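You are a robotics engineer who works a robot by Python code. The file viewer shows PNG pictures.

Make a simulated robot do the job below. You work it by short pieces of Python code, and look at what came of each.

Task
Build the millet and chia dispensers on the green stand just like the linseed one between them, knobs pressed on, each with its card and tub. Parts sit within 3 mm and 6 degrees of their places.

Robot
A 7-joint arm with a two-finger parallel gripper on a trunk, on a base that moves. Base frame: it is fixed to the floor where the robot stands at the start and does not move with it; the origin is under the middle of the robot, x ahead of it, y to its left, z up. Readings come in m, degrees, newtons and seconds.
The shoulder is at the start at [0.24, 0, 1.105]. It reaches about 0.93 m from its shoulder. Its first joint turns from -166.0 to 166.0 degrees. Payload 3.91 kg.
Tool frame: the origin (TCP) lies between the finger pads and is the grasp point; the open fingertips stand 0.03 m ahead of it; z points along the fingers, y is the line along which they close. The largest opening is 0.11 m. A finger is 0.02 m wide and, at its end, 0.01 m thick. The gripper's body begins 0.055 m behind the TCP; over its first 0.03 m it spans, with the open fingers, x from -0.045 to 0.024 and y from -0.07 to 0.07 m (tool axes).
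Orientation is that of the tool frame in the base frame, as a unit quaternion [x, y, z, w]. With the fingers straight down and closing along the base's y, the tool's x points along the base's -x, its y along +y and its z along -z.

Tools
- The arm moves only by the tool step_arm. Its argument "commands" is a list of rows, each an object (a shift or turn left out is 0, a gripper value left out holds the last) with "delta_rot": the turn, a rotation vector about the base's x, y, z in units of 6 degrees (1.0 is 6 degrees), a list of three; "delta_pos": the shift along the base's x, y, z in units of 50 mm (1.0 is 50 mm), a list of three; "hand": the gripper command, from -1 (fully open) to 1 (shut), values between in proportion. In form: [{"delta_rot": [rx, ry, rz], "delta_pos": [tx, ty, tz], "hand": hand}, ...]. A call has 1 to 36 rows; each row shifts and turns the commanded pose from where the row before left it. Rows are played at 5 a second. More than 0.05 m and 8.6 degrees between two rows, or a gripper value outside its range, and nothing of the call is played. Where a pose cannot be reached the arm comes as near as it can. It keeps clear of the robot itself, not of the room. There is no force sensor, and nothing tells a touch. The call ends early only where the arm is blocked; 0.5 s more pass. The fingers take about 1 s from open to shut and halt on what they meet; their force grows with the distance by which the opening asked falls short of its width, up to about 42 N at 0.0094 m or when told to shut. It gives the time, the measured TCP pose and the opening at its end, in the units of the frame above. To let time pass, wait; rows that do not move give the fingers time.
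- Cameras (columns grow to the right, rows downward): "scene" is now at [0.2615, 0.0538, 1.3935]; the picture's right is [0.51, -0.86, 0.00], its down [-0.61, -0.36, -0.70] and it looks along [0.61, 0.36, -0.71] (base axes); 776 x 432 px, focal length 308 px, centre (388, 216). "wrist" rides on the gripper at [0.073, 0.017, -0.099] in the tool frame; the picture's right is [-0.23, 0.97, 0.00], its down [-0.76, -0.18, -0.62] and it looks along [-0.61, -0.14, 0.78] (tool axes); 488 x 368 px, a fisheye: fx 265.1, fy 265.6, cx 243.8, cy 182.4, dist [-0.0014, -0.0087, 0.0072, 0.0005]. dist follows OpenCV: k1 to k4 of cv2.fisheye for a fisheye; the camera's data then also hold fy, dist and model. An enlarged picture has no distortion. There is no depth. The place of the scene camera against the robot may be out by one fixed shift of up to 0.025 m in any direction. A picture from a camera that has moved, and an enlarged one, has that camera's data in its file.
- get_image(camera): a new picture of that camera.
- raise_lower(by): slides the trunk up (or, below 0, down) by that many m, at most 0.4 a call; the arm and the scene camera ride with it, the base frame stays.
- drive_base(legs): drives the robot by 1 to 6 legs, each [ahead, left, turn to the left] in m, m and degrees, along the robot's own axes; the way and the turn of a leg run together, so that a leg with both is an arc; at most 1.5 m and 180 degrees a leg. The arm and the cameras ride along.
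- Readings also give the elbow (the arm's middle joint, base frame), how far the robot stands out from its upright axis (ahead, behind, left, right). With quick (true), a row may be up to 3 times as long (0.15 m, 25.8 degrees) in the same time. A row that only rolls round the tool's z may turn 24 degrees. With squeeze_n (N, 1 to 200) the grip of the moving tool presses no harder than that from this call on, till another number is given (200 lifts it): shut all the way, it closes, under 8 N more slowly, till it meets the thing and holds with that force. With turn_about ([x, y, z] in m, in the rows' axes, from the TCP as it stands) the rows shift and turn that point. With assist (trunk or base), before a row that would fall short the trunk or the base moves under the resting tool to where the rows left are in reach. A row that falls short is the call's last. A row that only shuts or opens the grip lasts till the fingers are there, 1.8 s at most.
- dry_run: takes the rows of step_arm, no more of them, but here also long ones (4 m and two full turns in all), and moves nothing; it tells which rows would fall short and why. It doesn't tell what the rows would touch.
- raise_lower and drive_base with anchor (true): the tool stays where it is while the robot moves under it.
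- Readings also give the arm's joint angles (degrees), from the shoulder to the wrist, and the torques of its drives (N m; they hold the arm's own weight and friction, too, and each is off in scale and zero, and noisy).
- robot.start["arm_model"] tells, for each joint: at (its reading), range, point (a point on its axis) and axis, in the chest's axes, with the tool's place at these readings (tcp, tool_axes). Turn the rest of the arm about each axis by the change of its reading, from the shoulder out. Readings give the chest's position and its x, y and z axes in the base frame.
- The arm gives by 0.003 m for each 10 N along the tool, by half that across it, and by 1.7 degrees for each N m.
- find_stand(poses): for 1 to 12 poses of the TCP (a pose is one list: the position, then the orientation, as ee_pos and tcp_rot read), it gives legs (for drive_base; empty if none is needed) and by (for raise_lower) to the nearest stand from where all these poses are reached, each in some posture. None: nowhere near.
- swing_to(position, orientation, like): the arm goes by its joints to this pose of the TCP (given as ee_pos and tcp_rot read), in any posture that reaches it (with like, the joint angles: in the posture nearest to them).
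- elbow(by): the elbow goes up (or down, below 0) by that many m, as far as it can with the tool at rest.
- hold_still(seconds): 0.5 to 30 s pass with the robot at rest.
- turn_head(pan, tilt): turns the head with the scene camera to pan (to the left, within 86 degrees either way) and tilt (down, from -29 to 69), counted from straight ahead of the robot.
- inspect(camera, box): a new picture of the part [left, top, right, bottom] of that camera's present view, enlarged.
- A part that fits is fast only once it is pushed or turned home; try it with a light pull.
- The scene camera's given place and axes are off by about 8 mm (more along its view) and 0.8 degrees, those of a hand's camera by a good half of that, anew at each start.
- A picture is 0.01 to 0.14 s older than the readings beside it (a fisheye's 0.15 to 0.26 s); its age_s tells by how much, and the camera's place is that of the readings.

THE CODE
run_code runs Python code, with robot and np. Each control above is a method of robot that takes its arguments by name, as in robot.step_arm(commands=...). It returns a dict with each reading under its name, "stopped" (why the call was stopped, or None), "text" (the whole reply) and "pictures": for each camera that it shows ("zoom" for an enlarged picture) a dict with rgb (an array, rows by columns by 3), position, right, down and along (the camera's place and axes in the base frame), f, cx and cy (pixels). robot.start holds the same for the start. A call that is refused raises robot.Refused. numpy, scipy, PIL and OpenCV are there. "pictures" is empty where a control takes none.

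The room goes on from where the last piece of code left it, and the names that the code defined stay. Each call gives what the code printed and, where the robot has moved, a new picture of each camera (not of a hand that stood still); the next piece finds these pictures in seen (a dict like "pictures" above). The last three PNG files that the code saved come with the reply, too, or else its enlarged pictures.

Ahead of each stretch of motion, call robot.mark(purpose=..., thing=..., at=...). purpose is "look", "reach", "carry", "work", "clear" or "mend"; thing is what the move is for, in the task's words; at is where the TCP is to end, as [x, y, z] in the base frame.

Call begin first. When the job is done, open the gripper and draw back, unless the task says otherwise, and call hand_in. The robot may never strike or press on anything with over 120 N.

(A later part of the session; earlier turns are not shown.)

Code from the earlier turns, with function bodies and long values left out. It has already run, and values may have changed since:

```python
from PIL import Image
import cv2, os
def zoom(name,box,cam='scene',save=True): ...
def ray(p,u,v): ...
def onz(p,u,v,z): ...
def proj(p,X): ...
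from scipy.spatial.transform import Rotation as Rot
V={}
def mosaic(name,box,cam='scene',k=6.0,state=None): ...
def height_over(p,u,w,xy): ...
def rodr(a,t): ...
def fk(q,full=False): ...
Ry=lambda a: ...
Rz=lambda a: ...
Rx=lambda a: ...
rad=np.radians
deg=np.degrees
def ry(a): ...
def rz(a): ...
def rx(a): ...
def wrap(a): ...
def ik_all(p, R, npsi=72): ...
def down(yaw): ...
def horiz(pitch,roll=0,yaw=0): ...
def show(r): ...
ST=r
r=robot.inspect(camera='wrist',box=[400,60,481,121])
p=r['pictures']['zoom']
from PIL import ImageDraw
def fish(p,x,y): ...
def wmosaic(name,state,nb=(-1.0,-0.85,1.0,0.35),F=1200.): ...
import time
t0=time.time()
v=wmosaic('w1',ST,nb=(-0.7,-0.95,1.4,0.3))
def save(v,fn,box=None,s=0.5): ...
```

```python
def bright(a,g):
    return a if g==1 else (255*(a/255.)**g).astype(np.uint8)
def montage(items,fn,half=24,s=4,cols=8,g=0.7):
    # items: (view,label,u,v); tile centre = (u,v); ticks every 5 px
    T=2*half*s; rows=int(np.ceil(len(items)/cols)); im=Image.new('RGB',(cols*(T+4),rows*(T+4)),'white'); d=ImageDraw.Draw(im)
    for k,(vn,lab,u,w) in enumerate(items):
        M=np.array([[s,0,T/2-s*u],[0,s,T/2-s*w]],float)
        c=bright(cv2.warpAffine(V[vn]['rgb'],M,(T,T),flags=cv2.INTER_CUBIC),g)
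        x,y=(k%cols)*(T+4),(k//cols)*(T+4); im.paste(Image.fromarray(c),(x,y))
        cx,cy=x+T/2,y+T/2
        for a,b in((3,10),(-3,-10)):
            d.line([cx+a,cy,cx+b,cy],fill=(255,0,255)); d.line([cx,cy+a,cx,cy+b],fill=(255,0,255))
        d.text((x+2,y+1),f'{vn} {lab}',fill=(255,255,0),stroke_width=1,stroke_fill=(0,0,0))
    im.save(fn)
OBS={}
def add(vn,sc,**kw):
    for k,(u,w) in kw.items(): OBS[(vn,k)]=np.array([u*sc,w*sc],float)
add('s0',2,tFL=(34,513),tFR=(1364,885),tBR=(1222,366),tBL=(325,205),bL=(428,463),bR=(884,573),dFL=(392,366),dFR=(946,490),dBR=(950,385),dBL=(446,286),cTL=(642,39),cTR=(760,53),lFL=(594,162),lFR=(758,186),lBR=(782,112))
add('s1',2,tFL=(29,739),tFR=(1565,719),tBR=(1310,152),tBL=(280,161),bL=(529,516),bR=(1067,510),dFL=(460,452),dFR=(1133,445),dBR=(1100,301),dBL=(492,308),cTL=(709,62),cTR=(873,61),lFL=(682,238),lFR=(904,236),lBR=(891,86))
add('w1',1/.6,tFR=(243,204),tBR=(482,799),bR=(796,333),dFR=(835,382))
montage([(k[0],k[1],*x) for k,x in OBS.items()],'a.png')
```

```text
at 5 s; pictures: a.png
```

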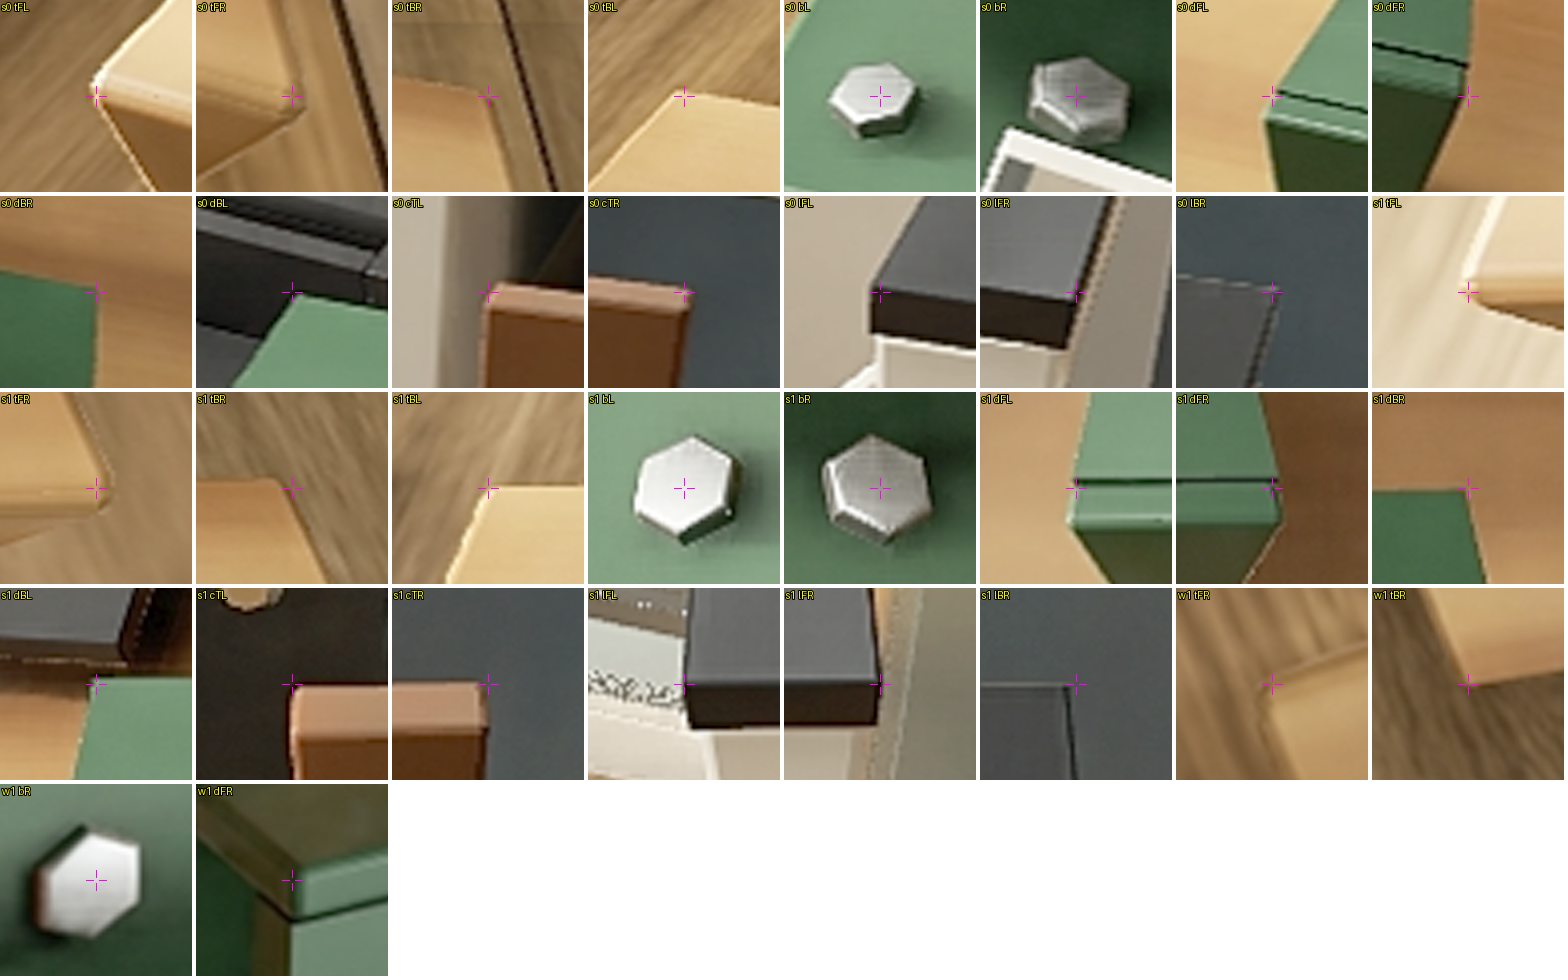

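```python
def cor(vn,**kw):
    for k,d in kw.items(): OBS[(vn,k)]=OBS[(vn,k)]+np.array(d)
cor('s0',tFL=(-.5,-3),tFR=(2,0),tBR=(-2.5,-.5),tBL=(-1,-1.5),bL=(-1.7,-.8),bR=(1.8,-1.5),dFL=(.5,-1.2),dFR=(-.2,-7.5),dBR=(.5,-.5),dBL=(1,.5),lFL=(-2.3,-1),lFR=(.3,2),lBR=(1.2,0),cTL=(1,-2),cTR=(2,-1))
cor('s1',tFL=(-.5,-2),tFR=(3,-2),tBR=(-3.5,-2),tBL=(-.5,-.3),bL=(0,-1),bR=(0,-1.2),dFL=(-.5,-1.7),dFR=(1,-2.2),dBR=(-.3,0),dBL=(-1,-1.2),lFL=(0,-.3),lFR=(-.3,-1),lBR=(-3,0),cTL=(0,0),cTR=(-1,-.5))
cor('w1',tFR=(-1.5,2.5),tBR=(0,.5),bR=(-.3,1.5),dFR=(.3,10.3))
def crops(items,fn,g=0.8,cols=3,over=None):
    # items: (view,u,v,half,scale) ; axes labelled in view pixels
    tiles=[]
    for vn,u,w,half,s in items:
        T=int(2*half*s); u0,w0=u-half,w-half
        M=np.array([[s,0,-s*u0],[0,s,-s*w0]],float)
        c=Image.fromarray(bright(cv2.warpAffine(V[vn]['rgb'],M,(T,T),flags=cv2.INTER_CUBIC),g)); d=ImageDraw.Draw(c)
        if over is not None:
            for L in over:
                col=(255,0,255)
                if isinstance(L,tuple): L,col=L
                P=(proj(cam(vn),L)-[u0,w0])*s
                if len(P)==1: d.ellipse([P[0,0]-2,P[0,1]-2,P[0,0]+2,P[0,1]+2],outline=col)
                else: d.line([tuple(x) for x in P],fill=col,width=1)
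        st=50 if half>90 else 20
        for x in range(int(np.ceil(u0/st))*st,int(u0+2*half),st):
            d.line([(x-u0)*s,0,(x-u0)*s,6],fill='yellow'); d.text(((x-u0)*s+2,6),str(x),fill='yellow',stroke_width=1,stroke_fill='black')
        for y in range(int(np.ceil(w0/st))*st,int(w0+2*half),st):
            d.line([0,(y-w0)*s,6,(y-w0)*s],fill='yellow'); d.text((7,(y-w0)*s-4),str(y),fill='yellow',stroke_width=1,stroke_fill='black')
        d.text((T-50,T-14),vn,fill='cyan',stroke_width=1,stroke_fill='black'); tiles.append(c)
    W=max(t.width for t in tiles); rows=int(np.ceil(len(tiles)/cols)); cols=min(cols,len(tiles))
    im=Image.new('RGB',(cols*W,rows*W),'white')
    for k,t in enumerate(tiles): im.paste(t,((k%cols)*W,(k//cols)*W))
    im.save(fn)
crops([('s0',1800,1310,190,2),('s1',2250,1250,190,2),('w1',1340,270,190,2)],'a.png',cols=2)
crops([('s0',585,1005,190,2),('s1',755,1275,190,2)],'b.png')
```

```text
at 5 s; pictures: a.png, b.png
```

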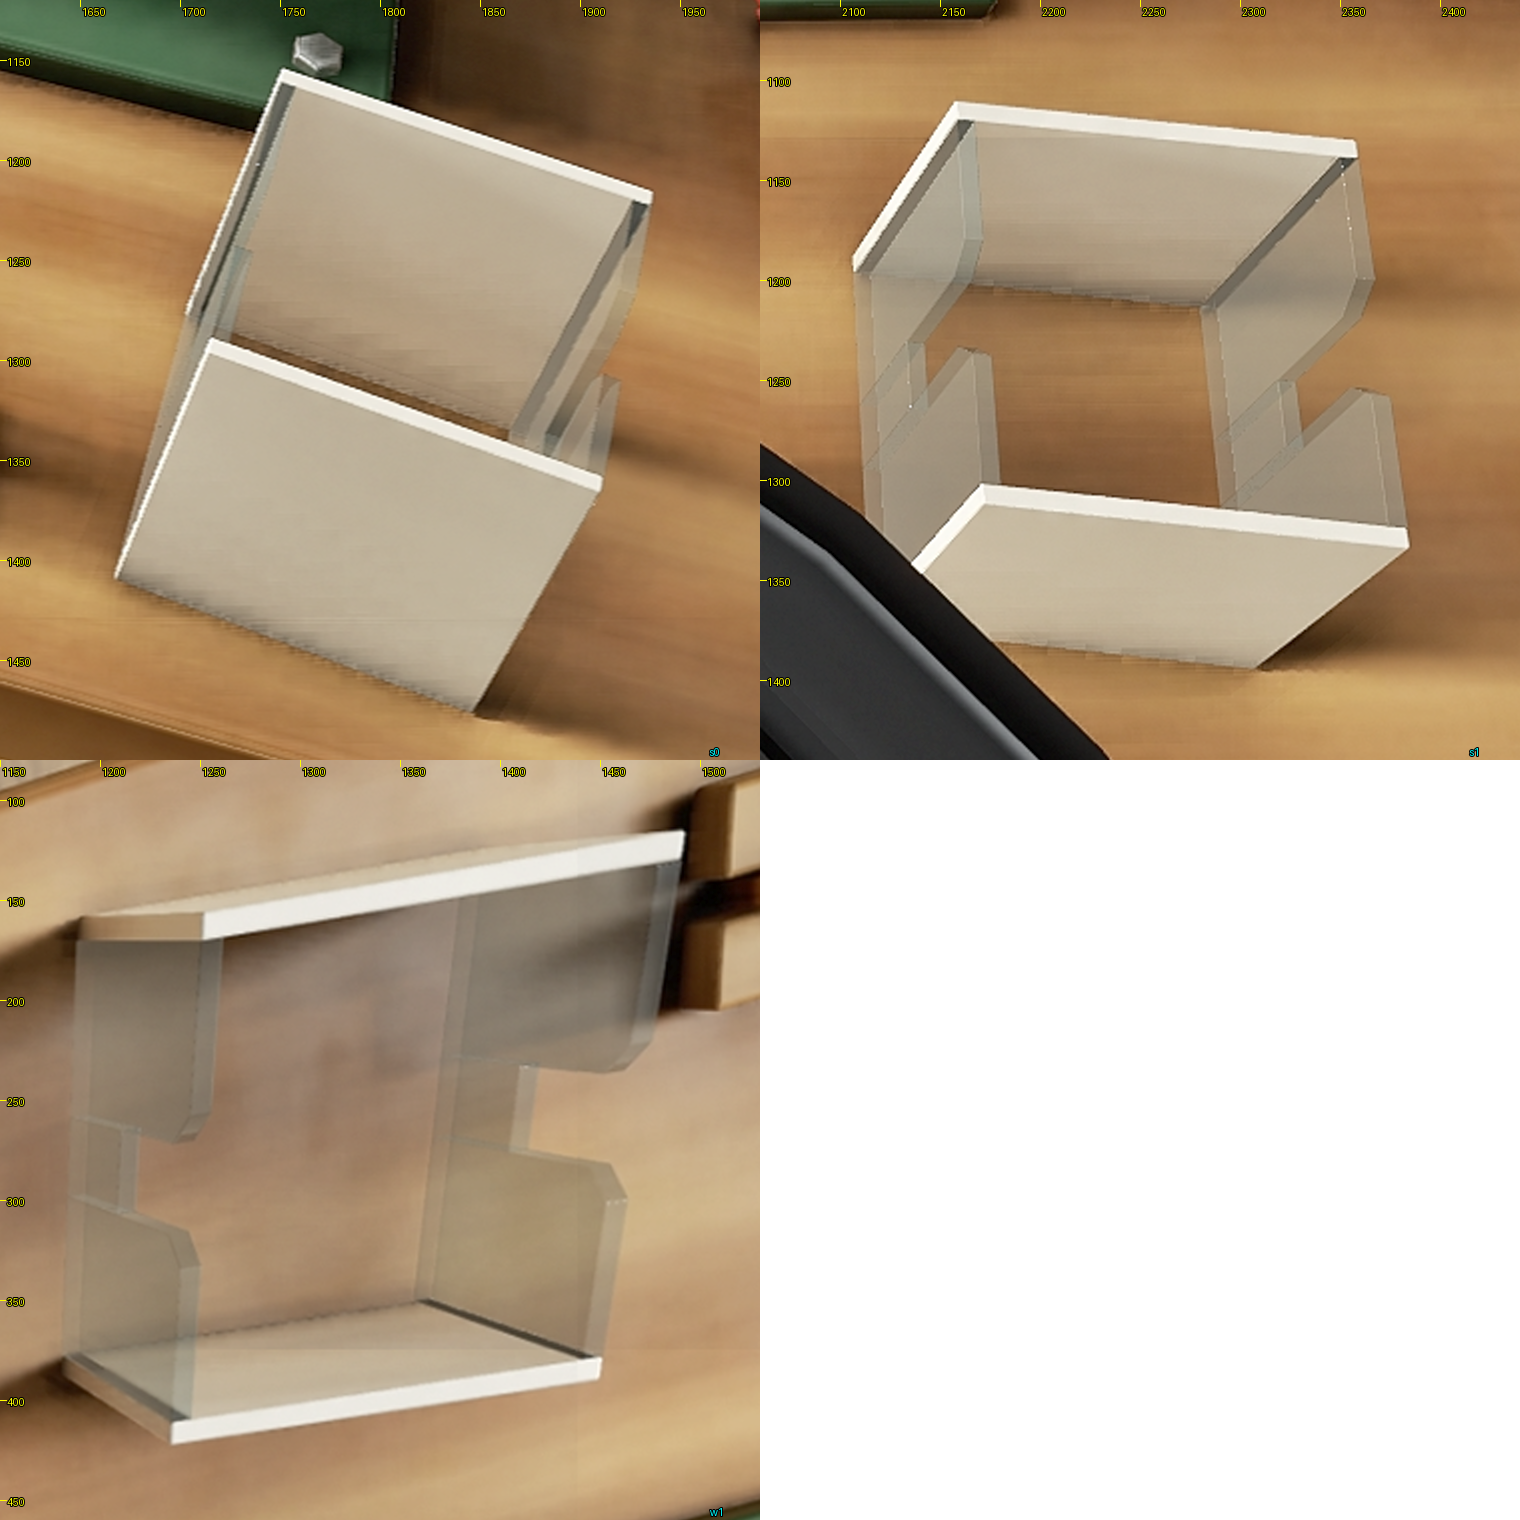

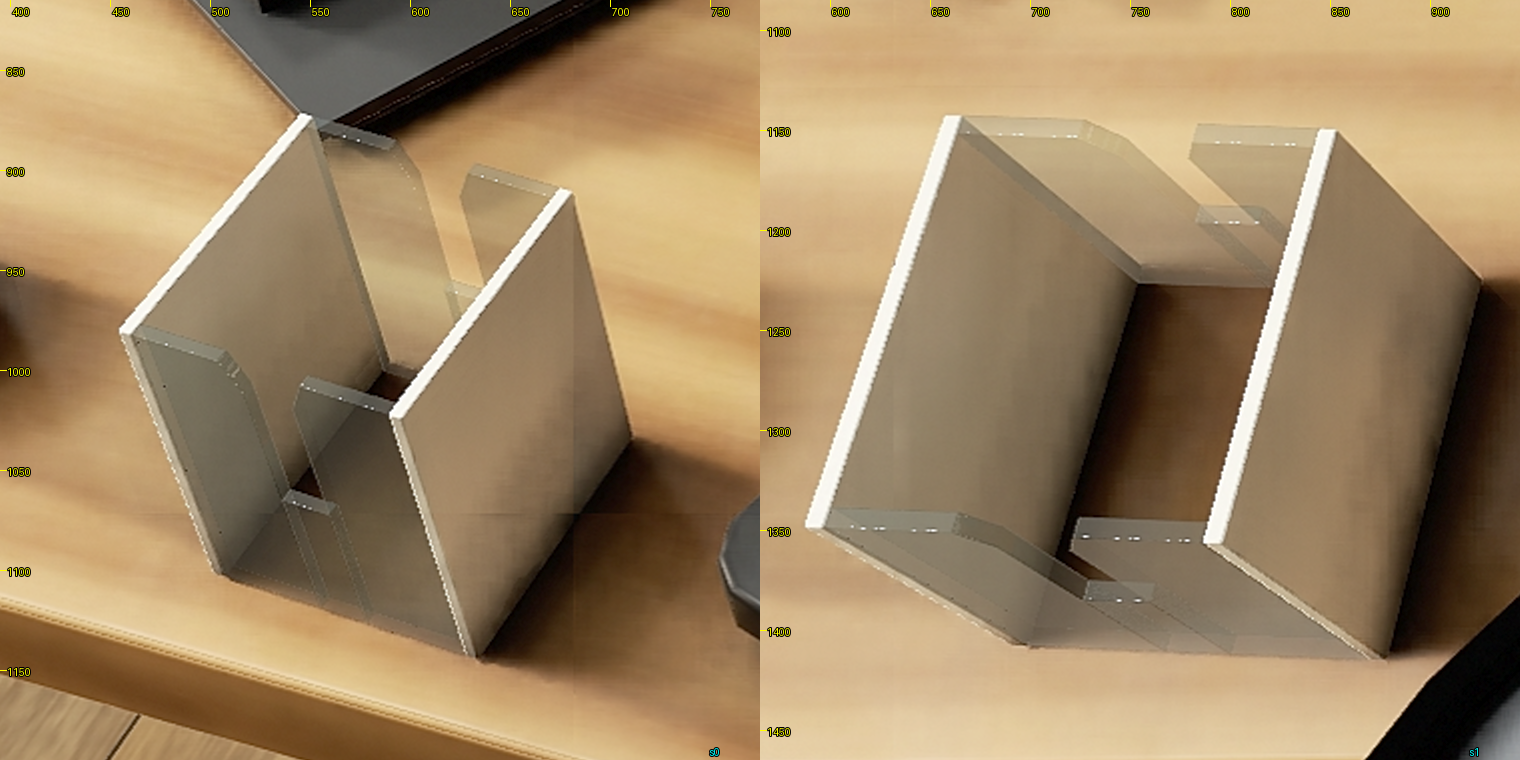

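```python
LAY={}
_crops=crops
def crops(items,fn,g=0.8,cols=3,over=None):
    _crops(items,fn,g,cols,over); W=max(int(2*i[3]*i[4]) for i in items); LAY[fn[0]]=(items,min(cols,len(items)),W)
def disp(fn,x,y):
    items,cols,W=LAY[fn]; k=int(y//W)*cols+int(x//W); vn,u,w,half,s=items[k]
    return vn,np.array([u-half+(x%W)/s,w-half+(y%W)/s])
def pick(fn,**kw):
    for k,L in kw.items():
        if isinstance(L,tuple): L=[L]
        for x,y in L:
            vn,uv=disp(fn,x,y); OBS[(vn,k)]=uv
LAY['a']=([('s0',1800,1310,190,2),('s1',2250,1250,190,2),('w1',1340,270,190,2)],2,760)
LAY['b']=([('s0',585,1005,190,2),('s1',755,1275,190,2)],2,760)
pick('a',hR_BL=[(282,68),(955,101),(600,1378)],hR_BR=[(653,191),(1356,142),(172,1444)],hR_FR=[(601,491),(1410,547),(204,913)],hR_FL=[(209,350),(985,504),(685,830)],hR_bFR=[(474,713),(1256,668),(80,917)])
pick('b',hL_FL=[(119,331),(805,527)],hL_BL=[(303,113),(945,115)],hL_BR=[(573,193),(1336,130)],hL_FR=[(401,421),(1222,544)],hL_bFR=[(478,658),(1388,658)],hL_bBR=[(632,437),(1482,280)])
crops([('s0',1690,790,190,2),('s1',2020,700,190,2),('w1',1660,790,200,1.9),('s1',1180,700,190,2)],'a.png',cols=2,g=0.55)
crops([('s0',2200,950,130,2),('s1',2485,665,130,2),('w1',975,995,130,2),('s0',2155,735,130,2),('s1',2375,400,130,2),('w1',1042,1220,130,2),('s0',2070,1160,130,2),('s1',2425,950,130,2),('w1',1050,700,130,2)],'b.png')
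```

```text
at 5 s; pictures: a.png, b.png
```

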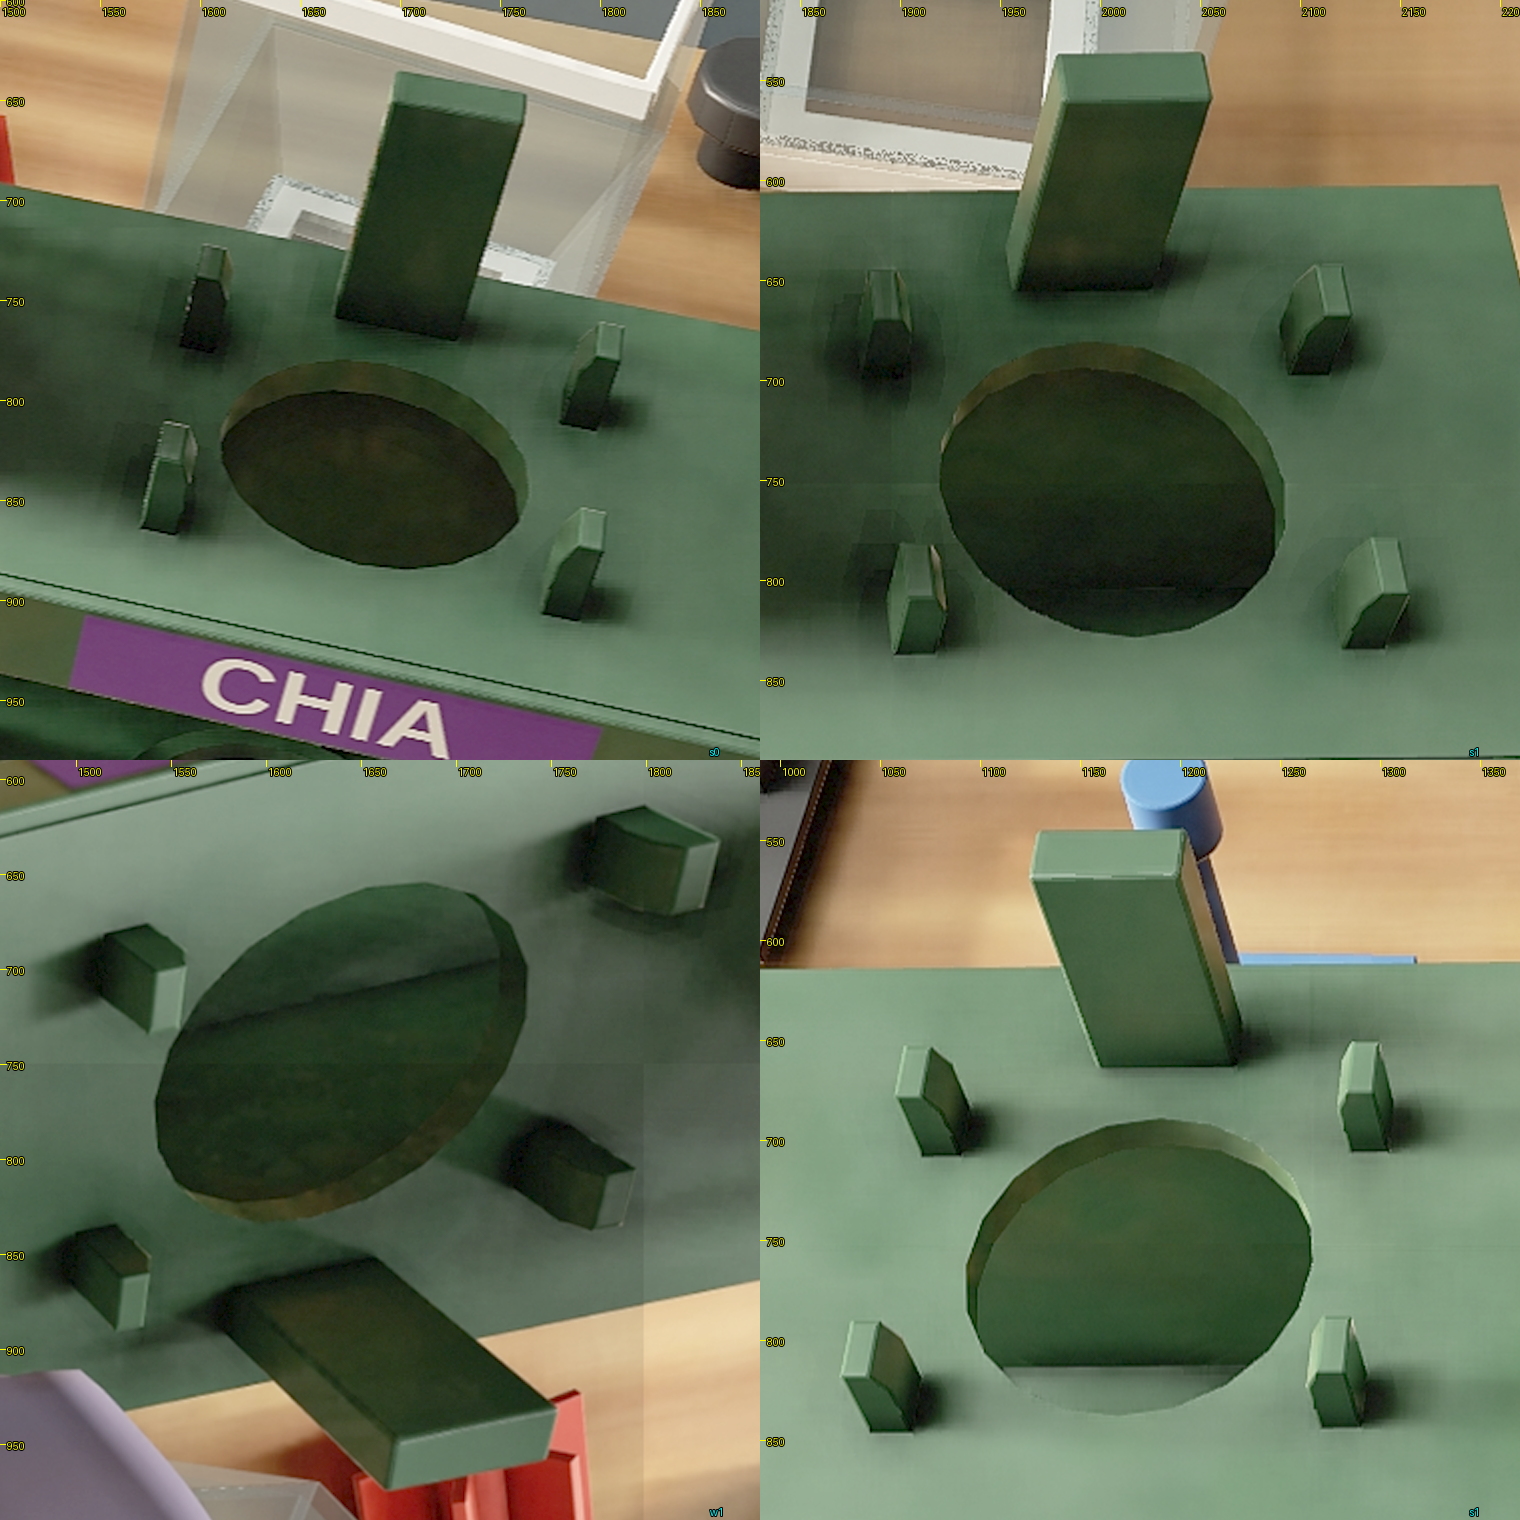

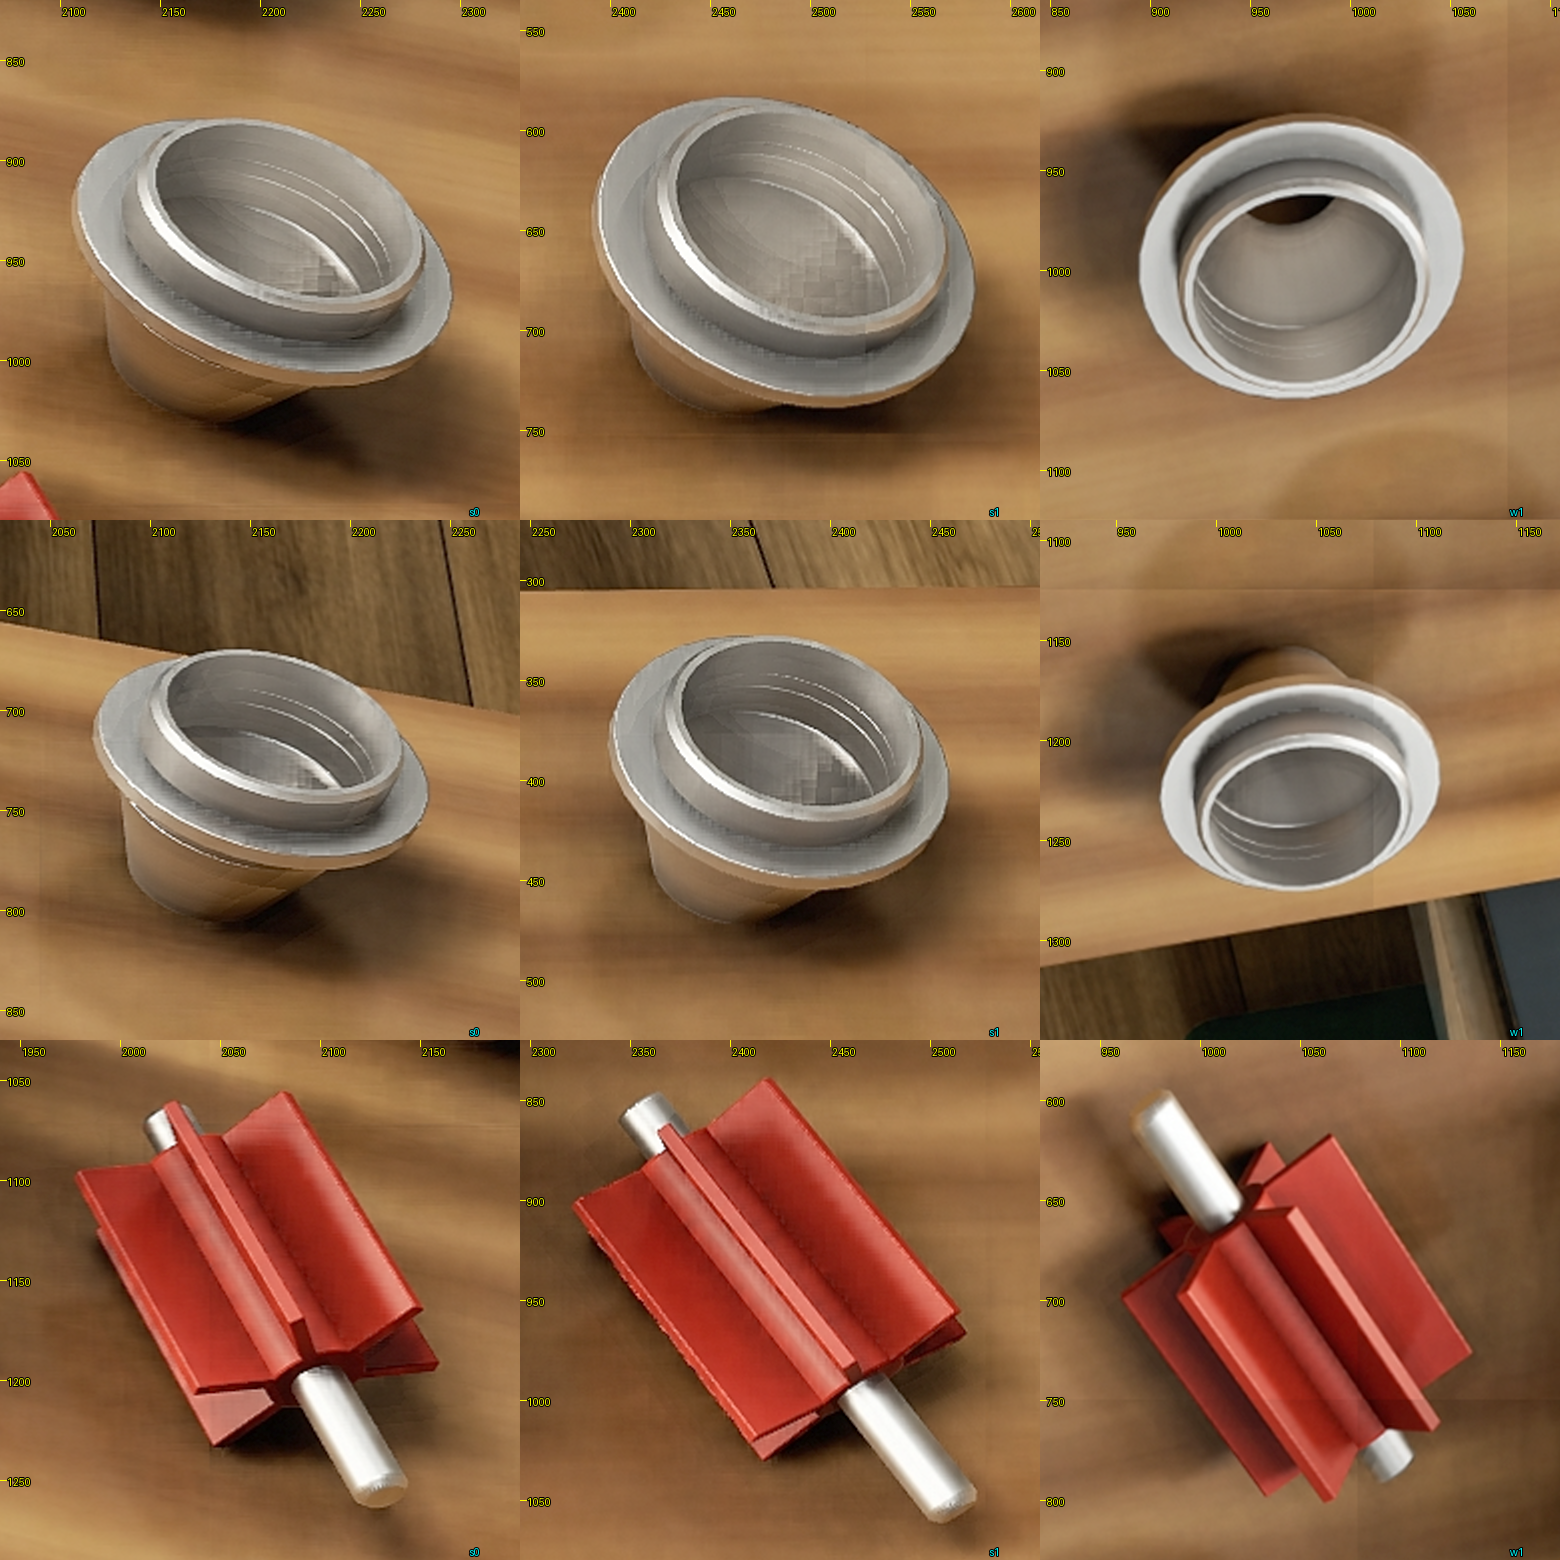

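```python
from scipy.optimize import least_squares
pick('a',pR_BL=[(397,71),(1057,53),(548,1456)],pR_BR=[(527,93),(1203,52),(387,1490)],pR_FR=[(522,125),(1211,99),(391,1439)],pR_FL=[(388,101),(1062,101),(557,1407)],pR_bFL=[(335,317),(1016,291),(378,1257)],pR_bFR=[(458,340),(1153,289),(225,1290)],
 gR_FR=[(590,529),(1390,567),(167,999)],gR_BR=[(609,341),(1335,291),(132,1301)],gR_FL=[(174,440),(920,571),(699,875)],gR_BL=[(212,262),(884,295),(616,1199)])
pick('b',fun1=[(285,211),(807.5,213.5),(1306,288)],fun2=[(280,721),(797,722.5),(1306.5,816.5)],r1_Rn=[(421,1309),(958,1310),(1183,1292)],r1_Rf=[(286,1091),(769,1078),(1329,1501)],r1_Ln=[(296,1319),(851,1364),(1293,1209)],r1_Lf=[(172,1102),(665,1126),(1435,1426)],r1_Hn=[(196,1391),(753,1438),(1332,1136)],r1_Hf=[(77,1173),(573,1207),(1471,1353)])
CAL=dict(scene=np.zeros(6),wrist=np.zeros(6),shift=np.zeros(3)); PV={}; PTS={}
def Rcam(v):
    return Rot.from_matrix(np.array([v['right'],v['down'],v['along']]).T).as_matrix()
def campose(vn,cal=None,pv=None):
    cal=cal or CAL; pv=PV if pv is None else pv
    v=V[vn]
    if 'R' not in v: v['R']=Rcam(v)
    R=v['R']; c=cal[v['cam']]; p=v['position']+R@c[:3]; R=R@Rot.from_rotvec(c[3:]).as_matrix()
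    if v['cam']=='scene': p=p+np.array(v['state']['chest axes']).T@cal['shift']
    if vn in pv: p=p+pv[vn][:3]; R=Rot.from_rotvec(pv[vn][3:]).as_matrix()@R
    return p,R
def cam(vn):
    p,R=campose(vn); v=V[vn]; return dict(position=p,right=R[:,0],down=R[:,1],along=R[:,2],f=v['f'],cx=v['cx'],cy=v['cy'])
def tri(obs):
    A=np.zeros((3,3));b=np.zeros(3)
    for vn,uv in obs:
        o,d=ray(cam(vn),*uv); M=np.eye(3)-np.outer(d,d); A+=M; b+=M@o
    return np.linalg.solve(A,b)
EXTRA=[]
def ba(sp=0.0005,sr=0.06,verbose=True,skip=()):
    names=sorted({k[1] for k in OBS if sum(1 for j in OBS if j[1]==k[1])>=2 and k[1] not in skip}); views=sorted({k[0] for k in OBS if k[1] in names})
    X0=np.array([tri([(k[0],x) for k,x in OBS.items() if k[1]==n]) for n in names])
    ob={vn:([names.index(k[1]) for k in OBS if k[0]==vn and k[1] in names],np.array([x for k,x in OBS.items() if k[0]==vn and k[1] in names])) for vn in views}
    nv=len(views)
    def un(x): return dict(scene=x[:6],wrist=x[6:12],shift=x[12:15]),{vn:x[15+6*i:21+6*i] for i,vn in enumerate(views)},x[15+6*nv:].reshape(-1,3)
    def rep(cal,pv,X,vn):
        p,R=campose(vn,cal,pv); v=V[vn]; Y=(X[ob[vn][0]]-p)@R; return Y[:,:2]/Y[:,2:]*v['f']+[v['cx'],v['cy']]-ob[vn][1]
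    def res(x):
        cal,pv,X=un(x); out=[]
        for vn in views:
            e=rep(cal,pv,X,vn).ravel()/1.0; out.append(np.sign(e)*np.sqrt(2*4*(np.sqrt(1+e*e/4)-1)))
            out.append(pv[vn]/np.r_[[sp]*3,[rad(sr)]*3])
        out+= [cal['scene']/np.r_[.005,.005,.008,[rad(.5)]*3],cal['wrist']/np.r_[.003,.003,.004,[rad(.35)]*3],cal['shift']/.012]
        P=dict(zip(names,X))
        for f in EXTRA: out.append(np.ravel(f(cal,pv,P)))
        return np.concatenate(out)
    x0=np.r_[CAL['scene'],CAL['wrist'],CAL['shift'],np.concatenate([PV.get(vn,np.zeros(6)) for vn in views]),X0.ravel()]
    s=least_squares(res,x0,x_scale=0.001,max_nfev=30)
    cal,pv,X=un(s.x); CAL.update(cal); PV.update(pv); PTS.update(zip(names,X))
    if verbose:
        sd=np.sqrt(np.diag(np.linalg.inv(s.jac.T@s.jac)))
        print('cost',s.cost,'dof',len(s.fun)-len(s.x))
        for k,o in(('scene',0),('wrist',6)): print(k,(cal[k][:3]*1e3).round(1),deg(cal[k][3:]).round(2),'sd',(sd[o:o+3]*1e3).round(1),deg(sd[o+3:o+6]).round(2))
        print('shift',(cal['shift']*1e3).round(1),(sd[12:15]*1e3).round(1),'pt sd',(np.median(sd[15+6*nv:].reshape(-1,3),0)*1e3).round(2))
        for vn in views:
            e=np.linalg.norm(rep(cal,pv,X,vn),axis=1); print(vn,len(e),'rms',np.sqrt((e**2).mean()).round(2),(pv[vn][:3]*1e3).round(1),deg(pv[vn][3:]).round(2),[(names[ob[vn][0][i]],e[i].round(1)) for i in np.where(e>3)[0]])
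def lev(cal,pv,P):
    o=[]
    for g in (['dFL','dFR','dBL','dBR','pR_bFL','pR_bFR'],['hR_BL','hR_BR','hR_FL','hR_FR','hL_BL','hL_BR','hL_FL','hL_FR'],['hR_bFR','hL_bFR','hL_bBR'],['tFL','tFR','tBL','tBR'],['fun1','fun2'],['bL','bR']):
        z=np.array([P[k][2] for k in g]); o.append((z-z.mean())/0.0005)
    return np.concatenate(o)
EXTRA=[lev]
np.set_printoptions(suppress=True,linewidth=200)
ba()
for k,x in PTS.items(): print(k,x.round(4))
```

```text
cost 20.48262841998347 dof 123
scene [ 1.8  5.7 -5.6] [-0.16 -0.21  0.05] sd [4.8 3.8 5.7] [0.13 0.17 0.19]
wrist [0.6 0.9 0. ] [ 0.03 -0.25  0.18] sd [2.9 2.9 3.8] [0.17 0.19 0.2 ]
shift [-4.8 -3.2 -8.7] [2.8 3.3 6.1] pt sd [3.85 3.86 5.5 ]
s0 44 rms 0.53 [ 0.  -0.1 -0.1] [ 0.02 -0.04  0.  ] []
s1 44 rms 0.59 [-0.1  0.   0. ] [-0.01  0.05 -0.  ] []
w1 27 rms 0.54 [0. 0. 0.] [-0.    0.   -0.01] []
bL [0.6689 0.4342 0.7905]
bR [0.7556 0.0515 0.7905]
cTL [0.7527 0.288  1.161 ]
cTR [0.7675 0.2191 1.1615]
dBL [0.7692 0.4725 0.9029]
dBR [0.8625 0.06   0.9027]
dFL [0.6614 0.4478 0.9028]
dFR [0.7547 0.0356 0.9025]
fun1 [ 0.9269 -0.0727  0.827 ]
fun2 [ 1.0653 -0.032   0.8271]
gR_BL [0.8042 0.1621 0.9212]
gR_BR [0.8208 0.0899 0.9207]
gR_FL [0.7528 0.1503 0.9219]
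gR_FR [0.7699 0.0785 0.9205]
hL_BL [0.5856 0.5194 0.8527]
hL_BR [0.5963 0.4576 0.8526]
hL_FL [0.5237 0.5086 0.8527]
hL_FR [0.5344 0.4467 0.8525]
hL_bBR [0.5958 0.4573 0.7779]
hL_bFR [0.5345 0.4466 0.778 ]
hR_BL [0.6956 0.0552 0.8526]
hR_BR [ 0.7024 -0.0073  0.8526]
hR_FL [0.6331 0.0481 0.8529]
hR_FR [ 0.6401 -0.0141  0.8526]
hR_bFR [ 0.6397 -0.0141  0.778 ]
lBR [0.818  0.2156 1.1051]
lFL [0.6991 0.2906 1.1054]
lFR [0.721  0.1934 1.1056]
pR_BL [0.831  0.1423 0.9569]
pR_BR [0.8366 0.1195 0.9568]
pR_FL [0.8227 0.1407 0.9558]
pR_FR [0.8281 0.1174 0.9557]
pR_bFL [0.8221 0.14   0.9033]
pR_bFR [0.8283 0.1169 0.9025]
r1_Hf [ 0.8138 -0.0131  0.7985]
r1_Hn [ 0.7726 -0.0444  0.7984]
r1_Lf [ 0.8208 -0.023   0.8199]
r1_Ln [ 0.7793 -0.0539  0.82  ]
r1_Rf [ 0.8355 -0.0419  0.8194]
r1_Rn [ 0.794  -0.0733  0.8195]
tBL [0.9675 0.8146 0.7768]
tBR [ 1.1875 -0.1616  0.7767]
tFL [0.4608 0.7005 0.7767]
tFR [ 0.6827 -0.2779  0.7768]
at 5 s; pictures: none, as the robot has not moved
```

```python
crops([('s1',3400,380,380,2)],'a.png',g=0.7)
crops([('w1',1370,920,190,2),('w1',300,1130,190,2),('s1',3260,590,95,4)],'b.png',cols=2,g=0.55)
```

```text
at 5 s; pictures: a.png, b.png
```

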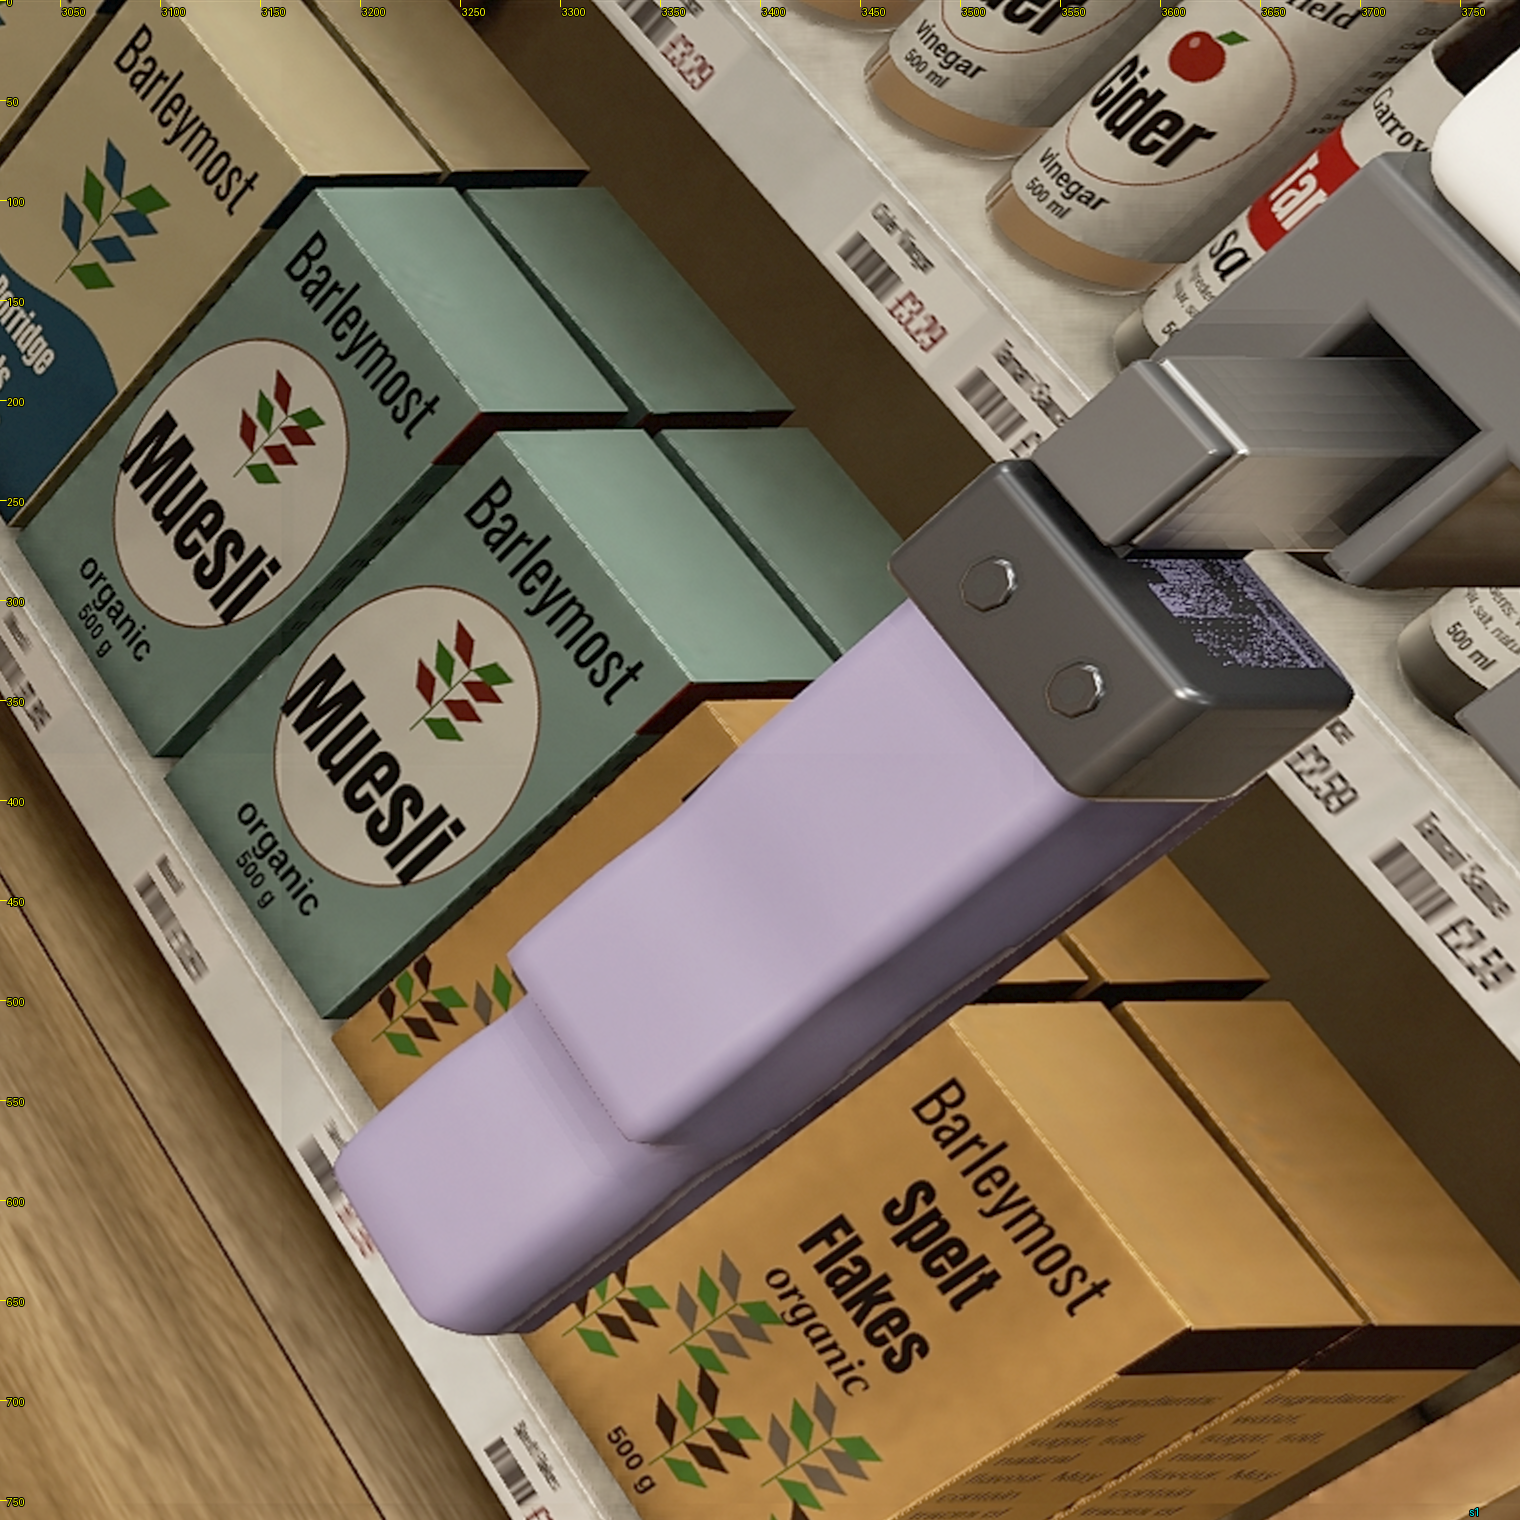

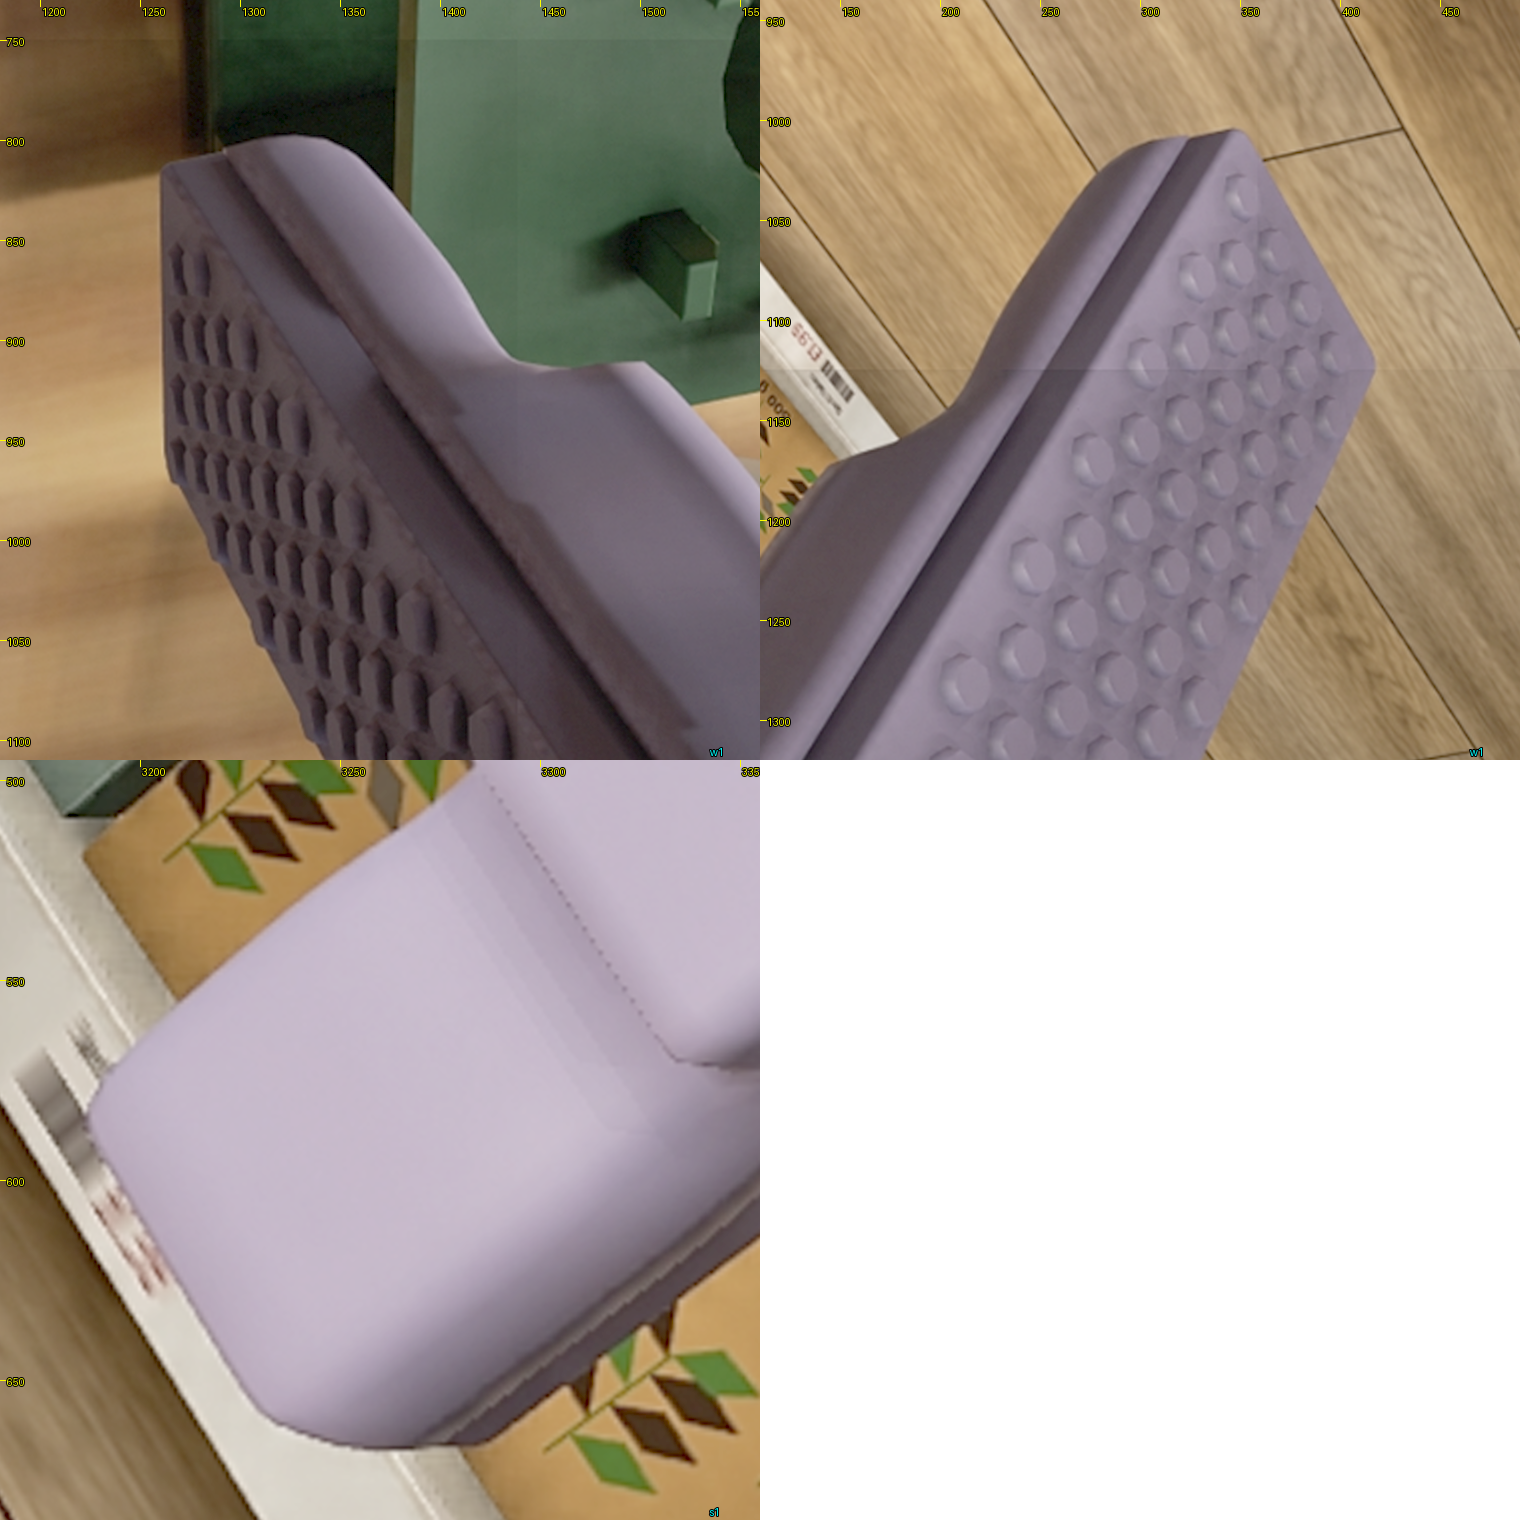

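```python
def tcp(st): return np.array(st['ee_pos']),Rot.from_quat(st['tcp_rot']).as_matrix()
MOUNT=[]
def addmount(st,p):
    t,R=tcp(st); MOUNT.append(np.r_[R.T@(p['position']-t),Rot.from_matrix(R.T@Rcam(p)).as_rotvec()])
addmount(robot.start,robot.start['pictures']['wrist']); addmount(ST,V['w1']); print(np.array(MOUNT).round(4))
def mount(cal=None):
    cal=cal or CAL; m=np.mean(MOUNT,0); R=Rot.from_rotvec(m[3:]).as_matrix(); c=cal['wrist']
    return m[:3]+R@c[:3],R@Rot.from_rotvec(c[3:]).as_matrix()
FING=[('w1',1,1,(1260.5,812.5)),('w1',-1,1,(1263,967)),('w1',1,-1,(350,1003)),('w1',-1,-1,(419,1123))]
def fingres(cal,pv,P,a=None,raw=False):
    p,R=mount(cal); best=None
    def r(a,dl):
        o=[]
        for vn,sx,sy,uv in FING:
            v=V[vn]; X=np.array([sx*a,sy*(v['state']['grip_width']/2+dl),0.03]); Y=(X-p)@R
            o.append(Y[:2]/Y[2]*v['f']+[v['cx'],v['cy']]-uv)
        return np.r_[np.ravel(o)/2.5,(a-.01)/.001,dl/.0004]
    r0=r(.01,0); J=np.c_[r(.011,0)-r0,r(.01,.001)-r0]; x=np.linalg.lstsq(J,-r0,rcond=None)[0]
    if raw: return .01+x[0]*.001,x[1]*.001,(r0+J@x)*2.5
    return r0+J@x
print(fingres(CAL,PV,PTS,raw=True))
EXTRA=[lev,fingres]; ba(); print(fingres(CAL,PV,PTS,raw=True)); print(mount()[0])
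def toolray(vn,u,w):
    p,R=mount(); v=V[vn]; d=R@np.array([(u-v['cx'])/v['f'],(w-v['cy'])/v['f'],1]); return p,d
for x,y in [(225,152),(320,137),(365,165),(460,280),(515,358),(645,363),(758,485)]:
    p,d=toolray('w1',1180+x/2,730+y/2); print((p+d*(0.009-p[0])/d[0]).round(4))
for x,y in [(977,752),(1100,742),(1160,820),(1040,720),(960,612),(905,548)]:
    p,d=toolray('w1',x/.6,y/.6); print((p+d*(0.01-p[0])/d[0]).round(4))
```

```text
[[ 0.0741  0.0192 -0.0979 -0.4785 -0.6025  1.7244]
 [ 0.0737  0.0182 -0.0991 -0.4783 -0.602   1.7219]]
(np.float64(0.00981205849687409), np.float64(-0.0001055395179203146), array([ 23.95904575, -18.36937743,  22.6748687 , -21.85804954,  32.15634116, -13.35041872,  30.46208884, -11.57794125,  -0.46985376,  -0.65962199]))
cost 23.828520346391933 dof 133
scene [ 1.9  7.6 -7.5] [-0.11 -0.4  -0.21] sd [4.8 3.6 5.5] [0.12 0.14 0.13]
wrist [ 3.6 -1.4  1.2] [-0.02 -0.08 -0.11] sd [0.5 0.5 1.1] [0.16 0.17 0.12]
shift [ -4.5  -1.1 -11.7] [1.7 2.4 5.5] pt sd [2.01 2.6  4.29]
s0 44 rms 0.53 [ 0.1 -0.1  0.1] [ 0.04 -0.03  0.01] []
s1 44 rms 0.6 [-0.1  0.1 -0.1] [-0.03  0.04  0.  ] []
w1 27 rms 0.54 [0. 0. 0.] [ 0.01 -0.   -0.02] []
(np.float64(0.009889169246261337), np.float64(3.628989878323244e-05), array([-0.10051003, -0.08849688, -0.3882193 , -2.73269824, -0.08508581,  0.04489427,  0.90466225,  2.82413487, -0.27707688,  0.22681187]))
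[ 0.0734484   0.02228686 -0.09672855]
[0.009  0.059  0.0317]
[0.009  0.064  0.0311]
[0.009  0.065  0.0268]
[0.009  0.065  0.0129]
[0.009  0.0646 0.0049]
[0.009  0.0694 0.0024]
[ 0.009   0.0695 -0.0085]
[ 0.01    0.0592 -0.0412]
[ 0.01    0.0705 -0.0423]
[ 0.01    0.0695 -0.0525]
[ 0.01    0.0671 -0.038 ]
[ 0.01    0.0686 -0.0171]
[0.01   0.069  0.0004]
at 5 s; pictures: none, as the robot has not moved
```

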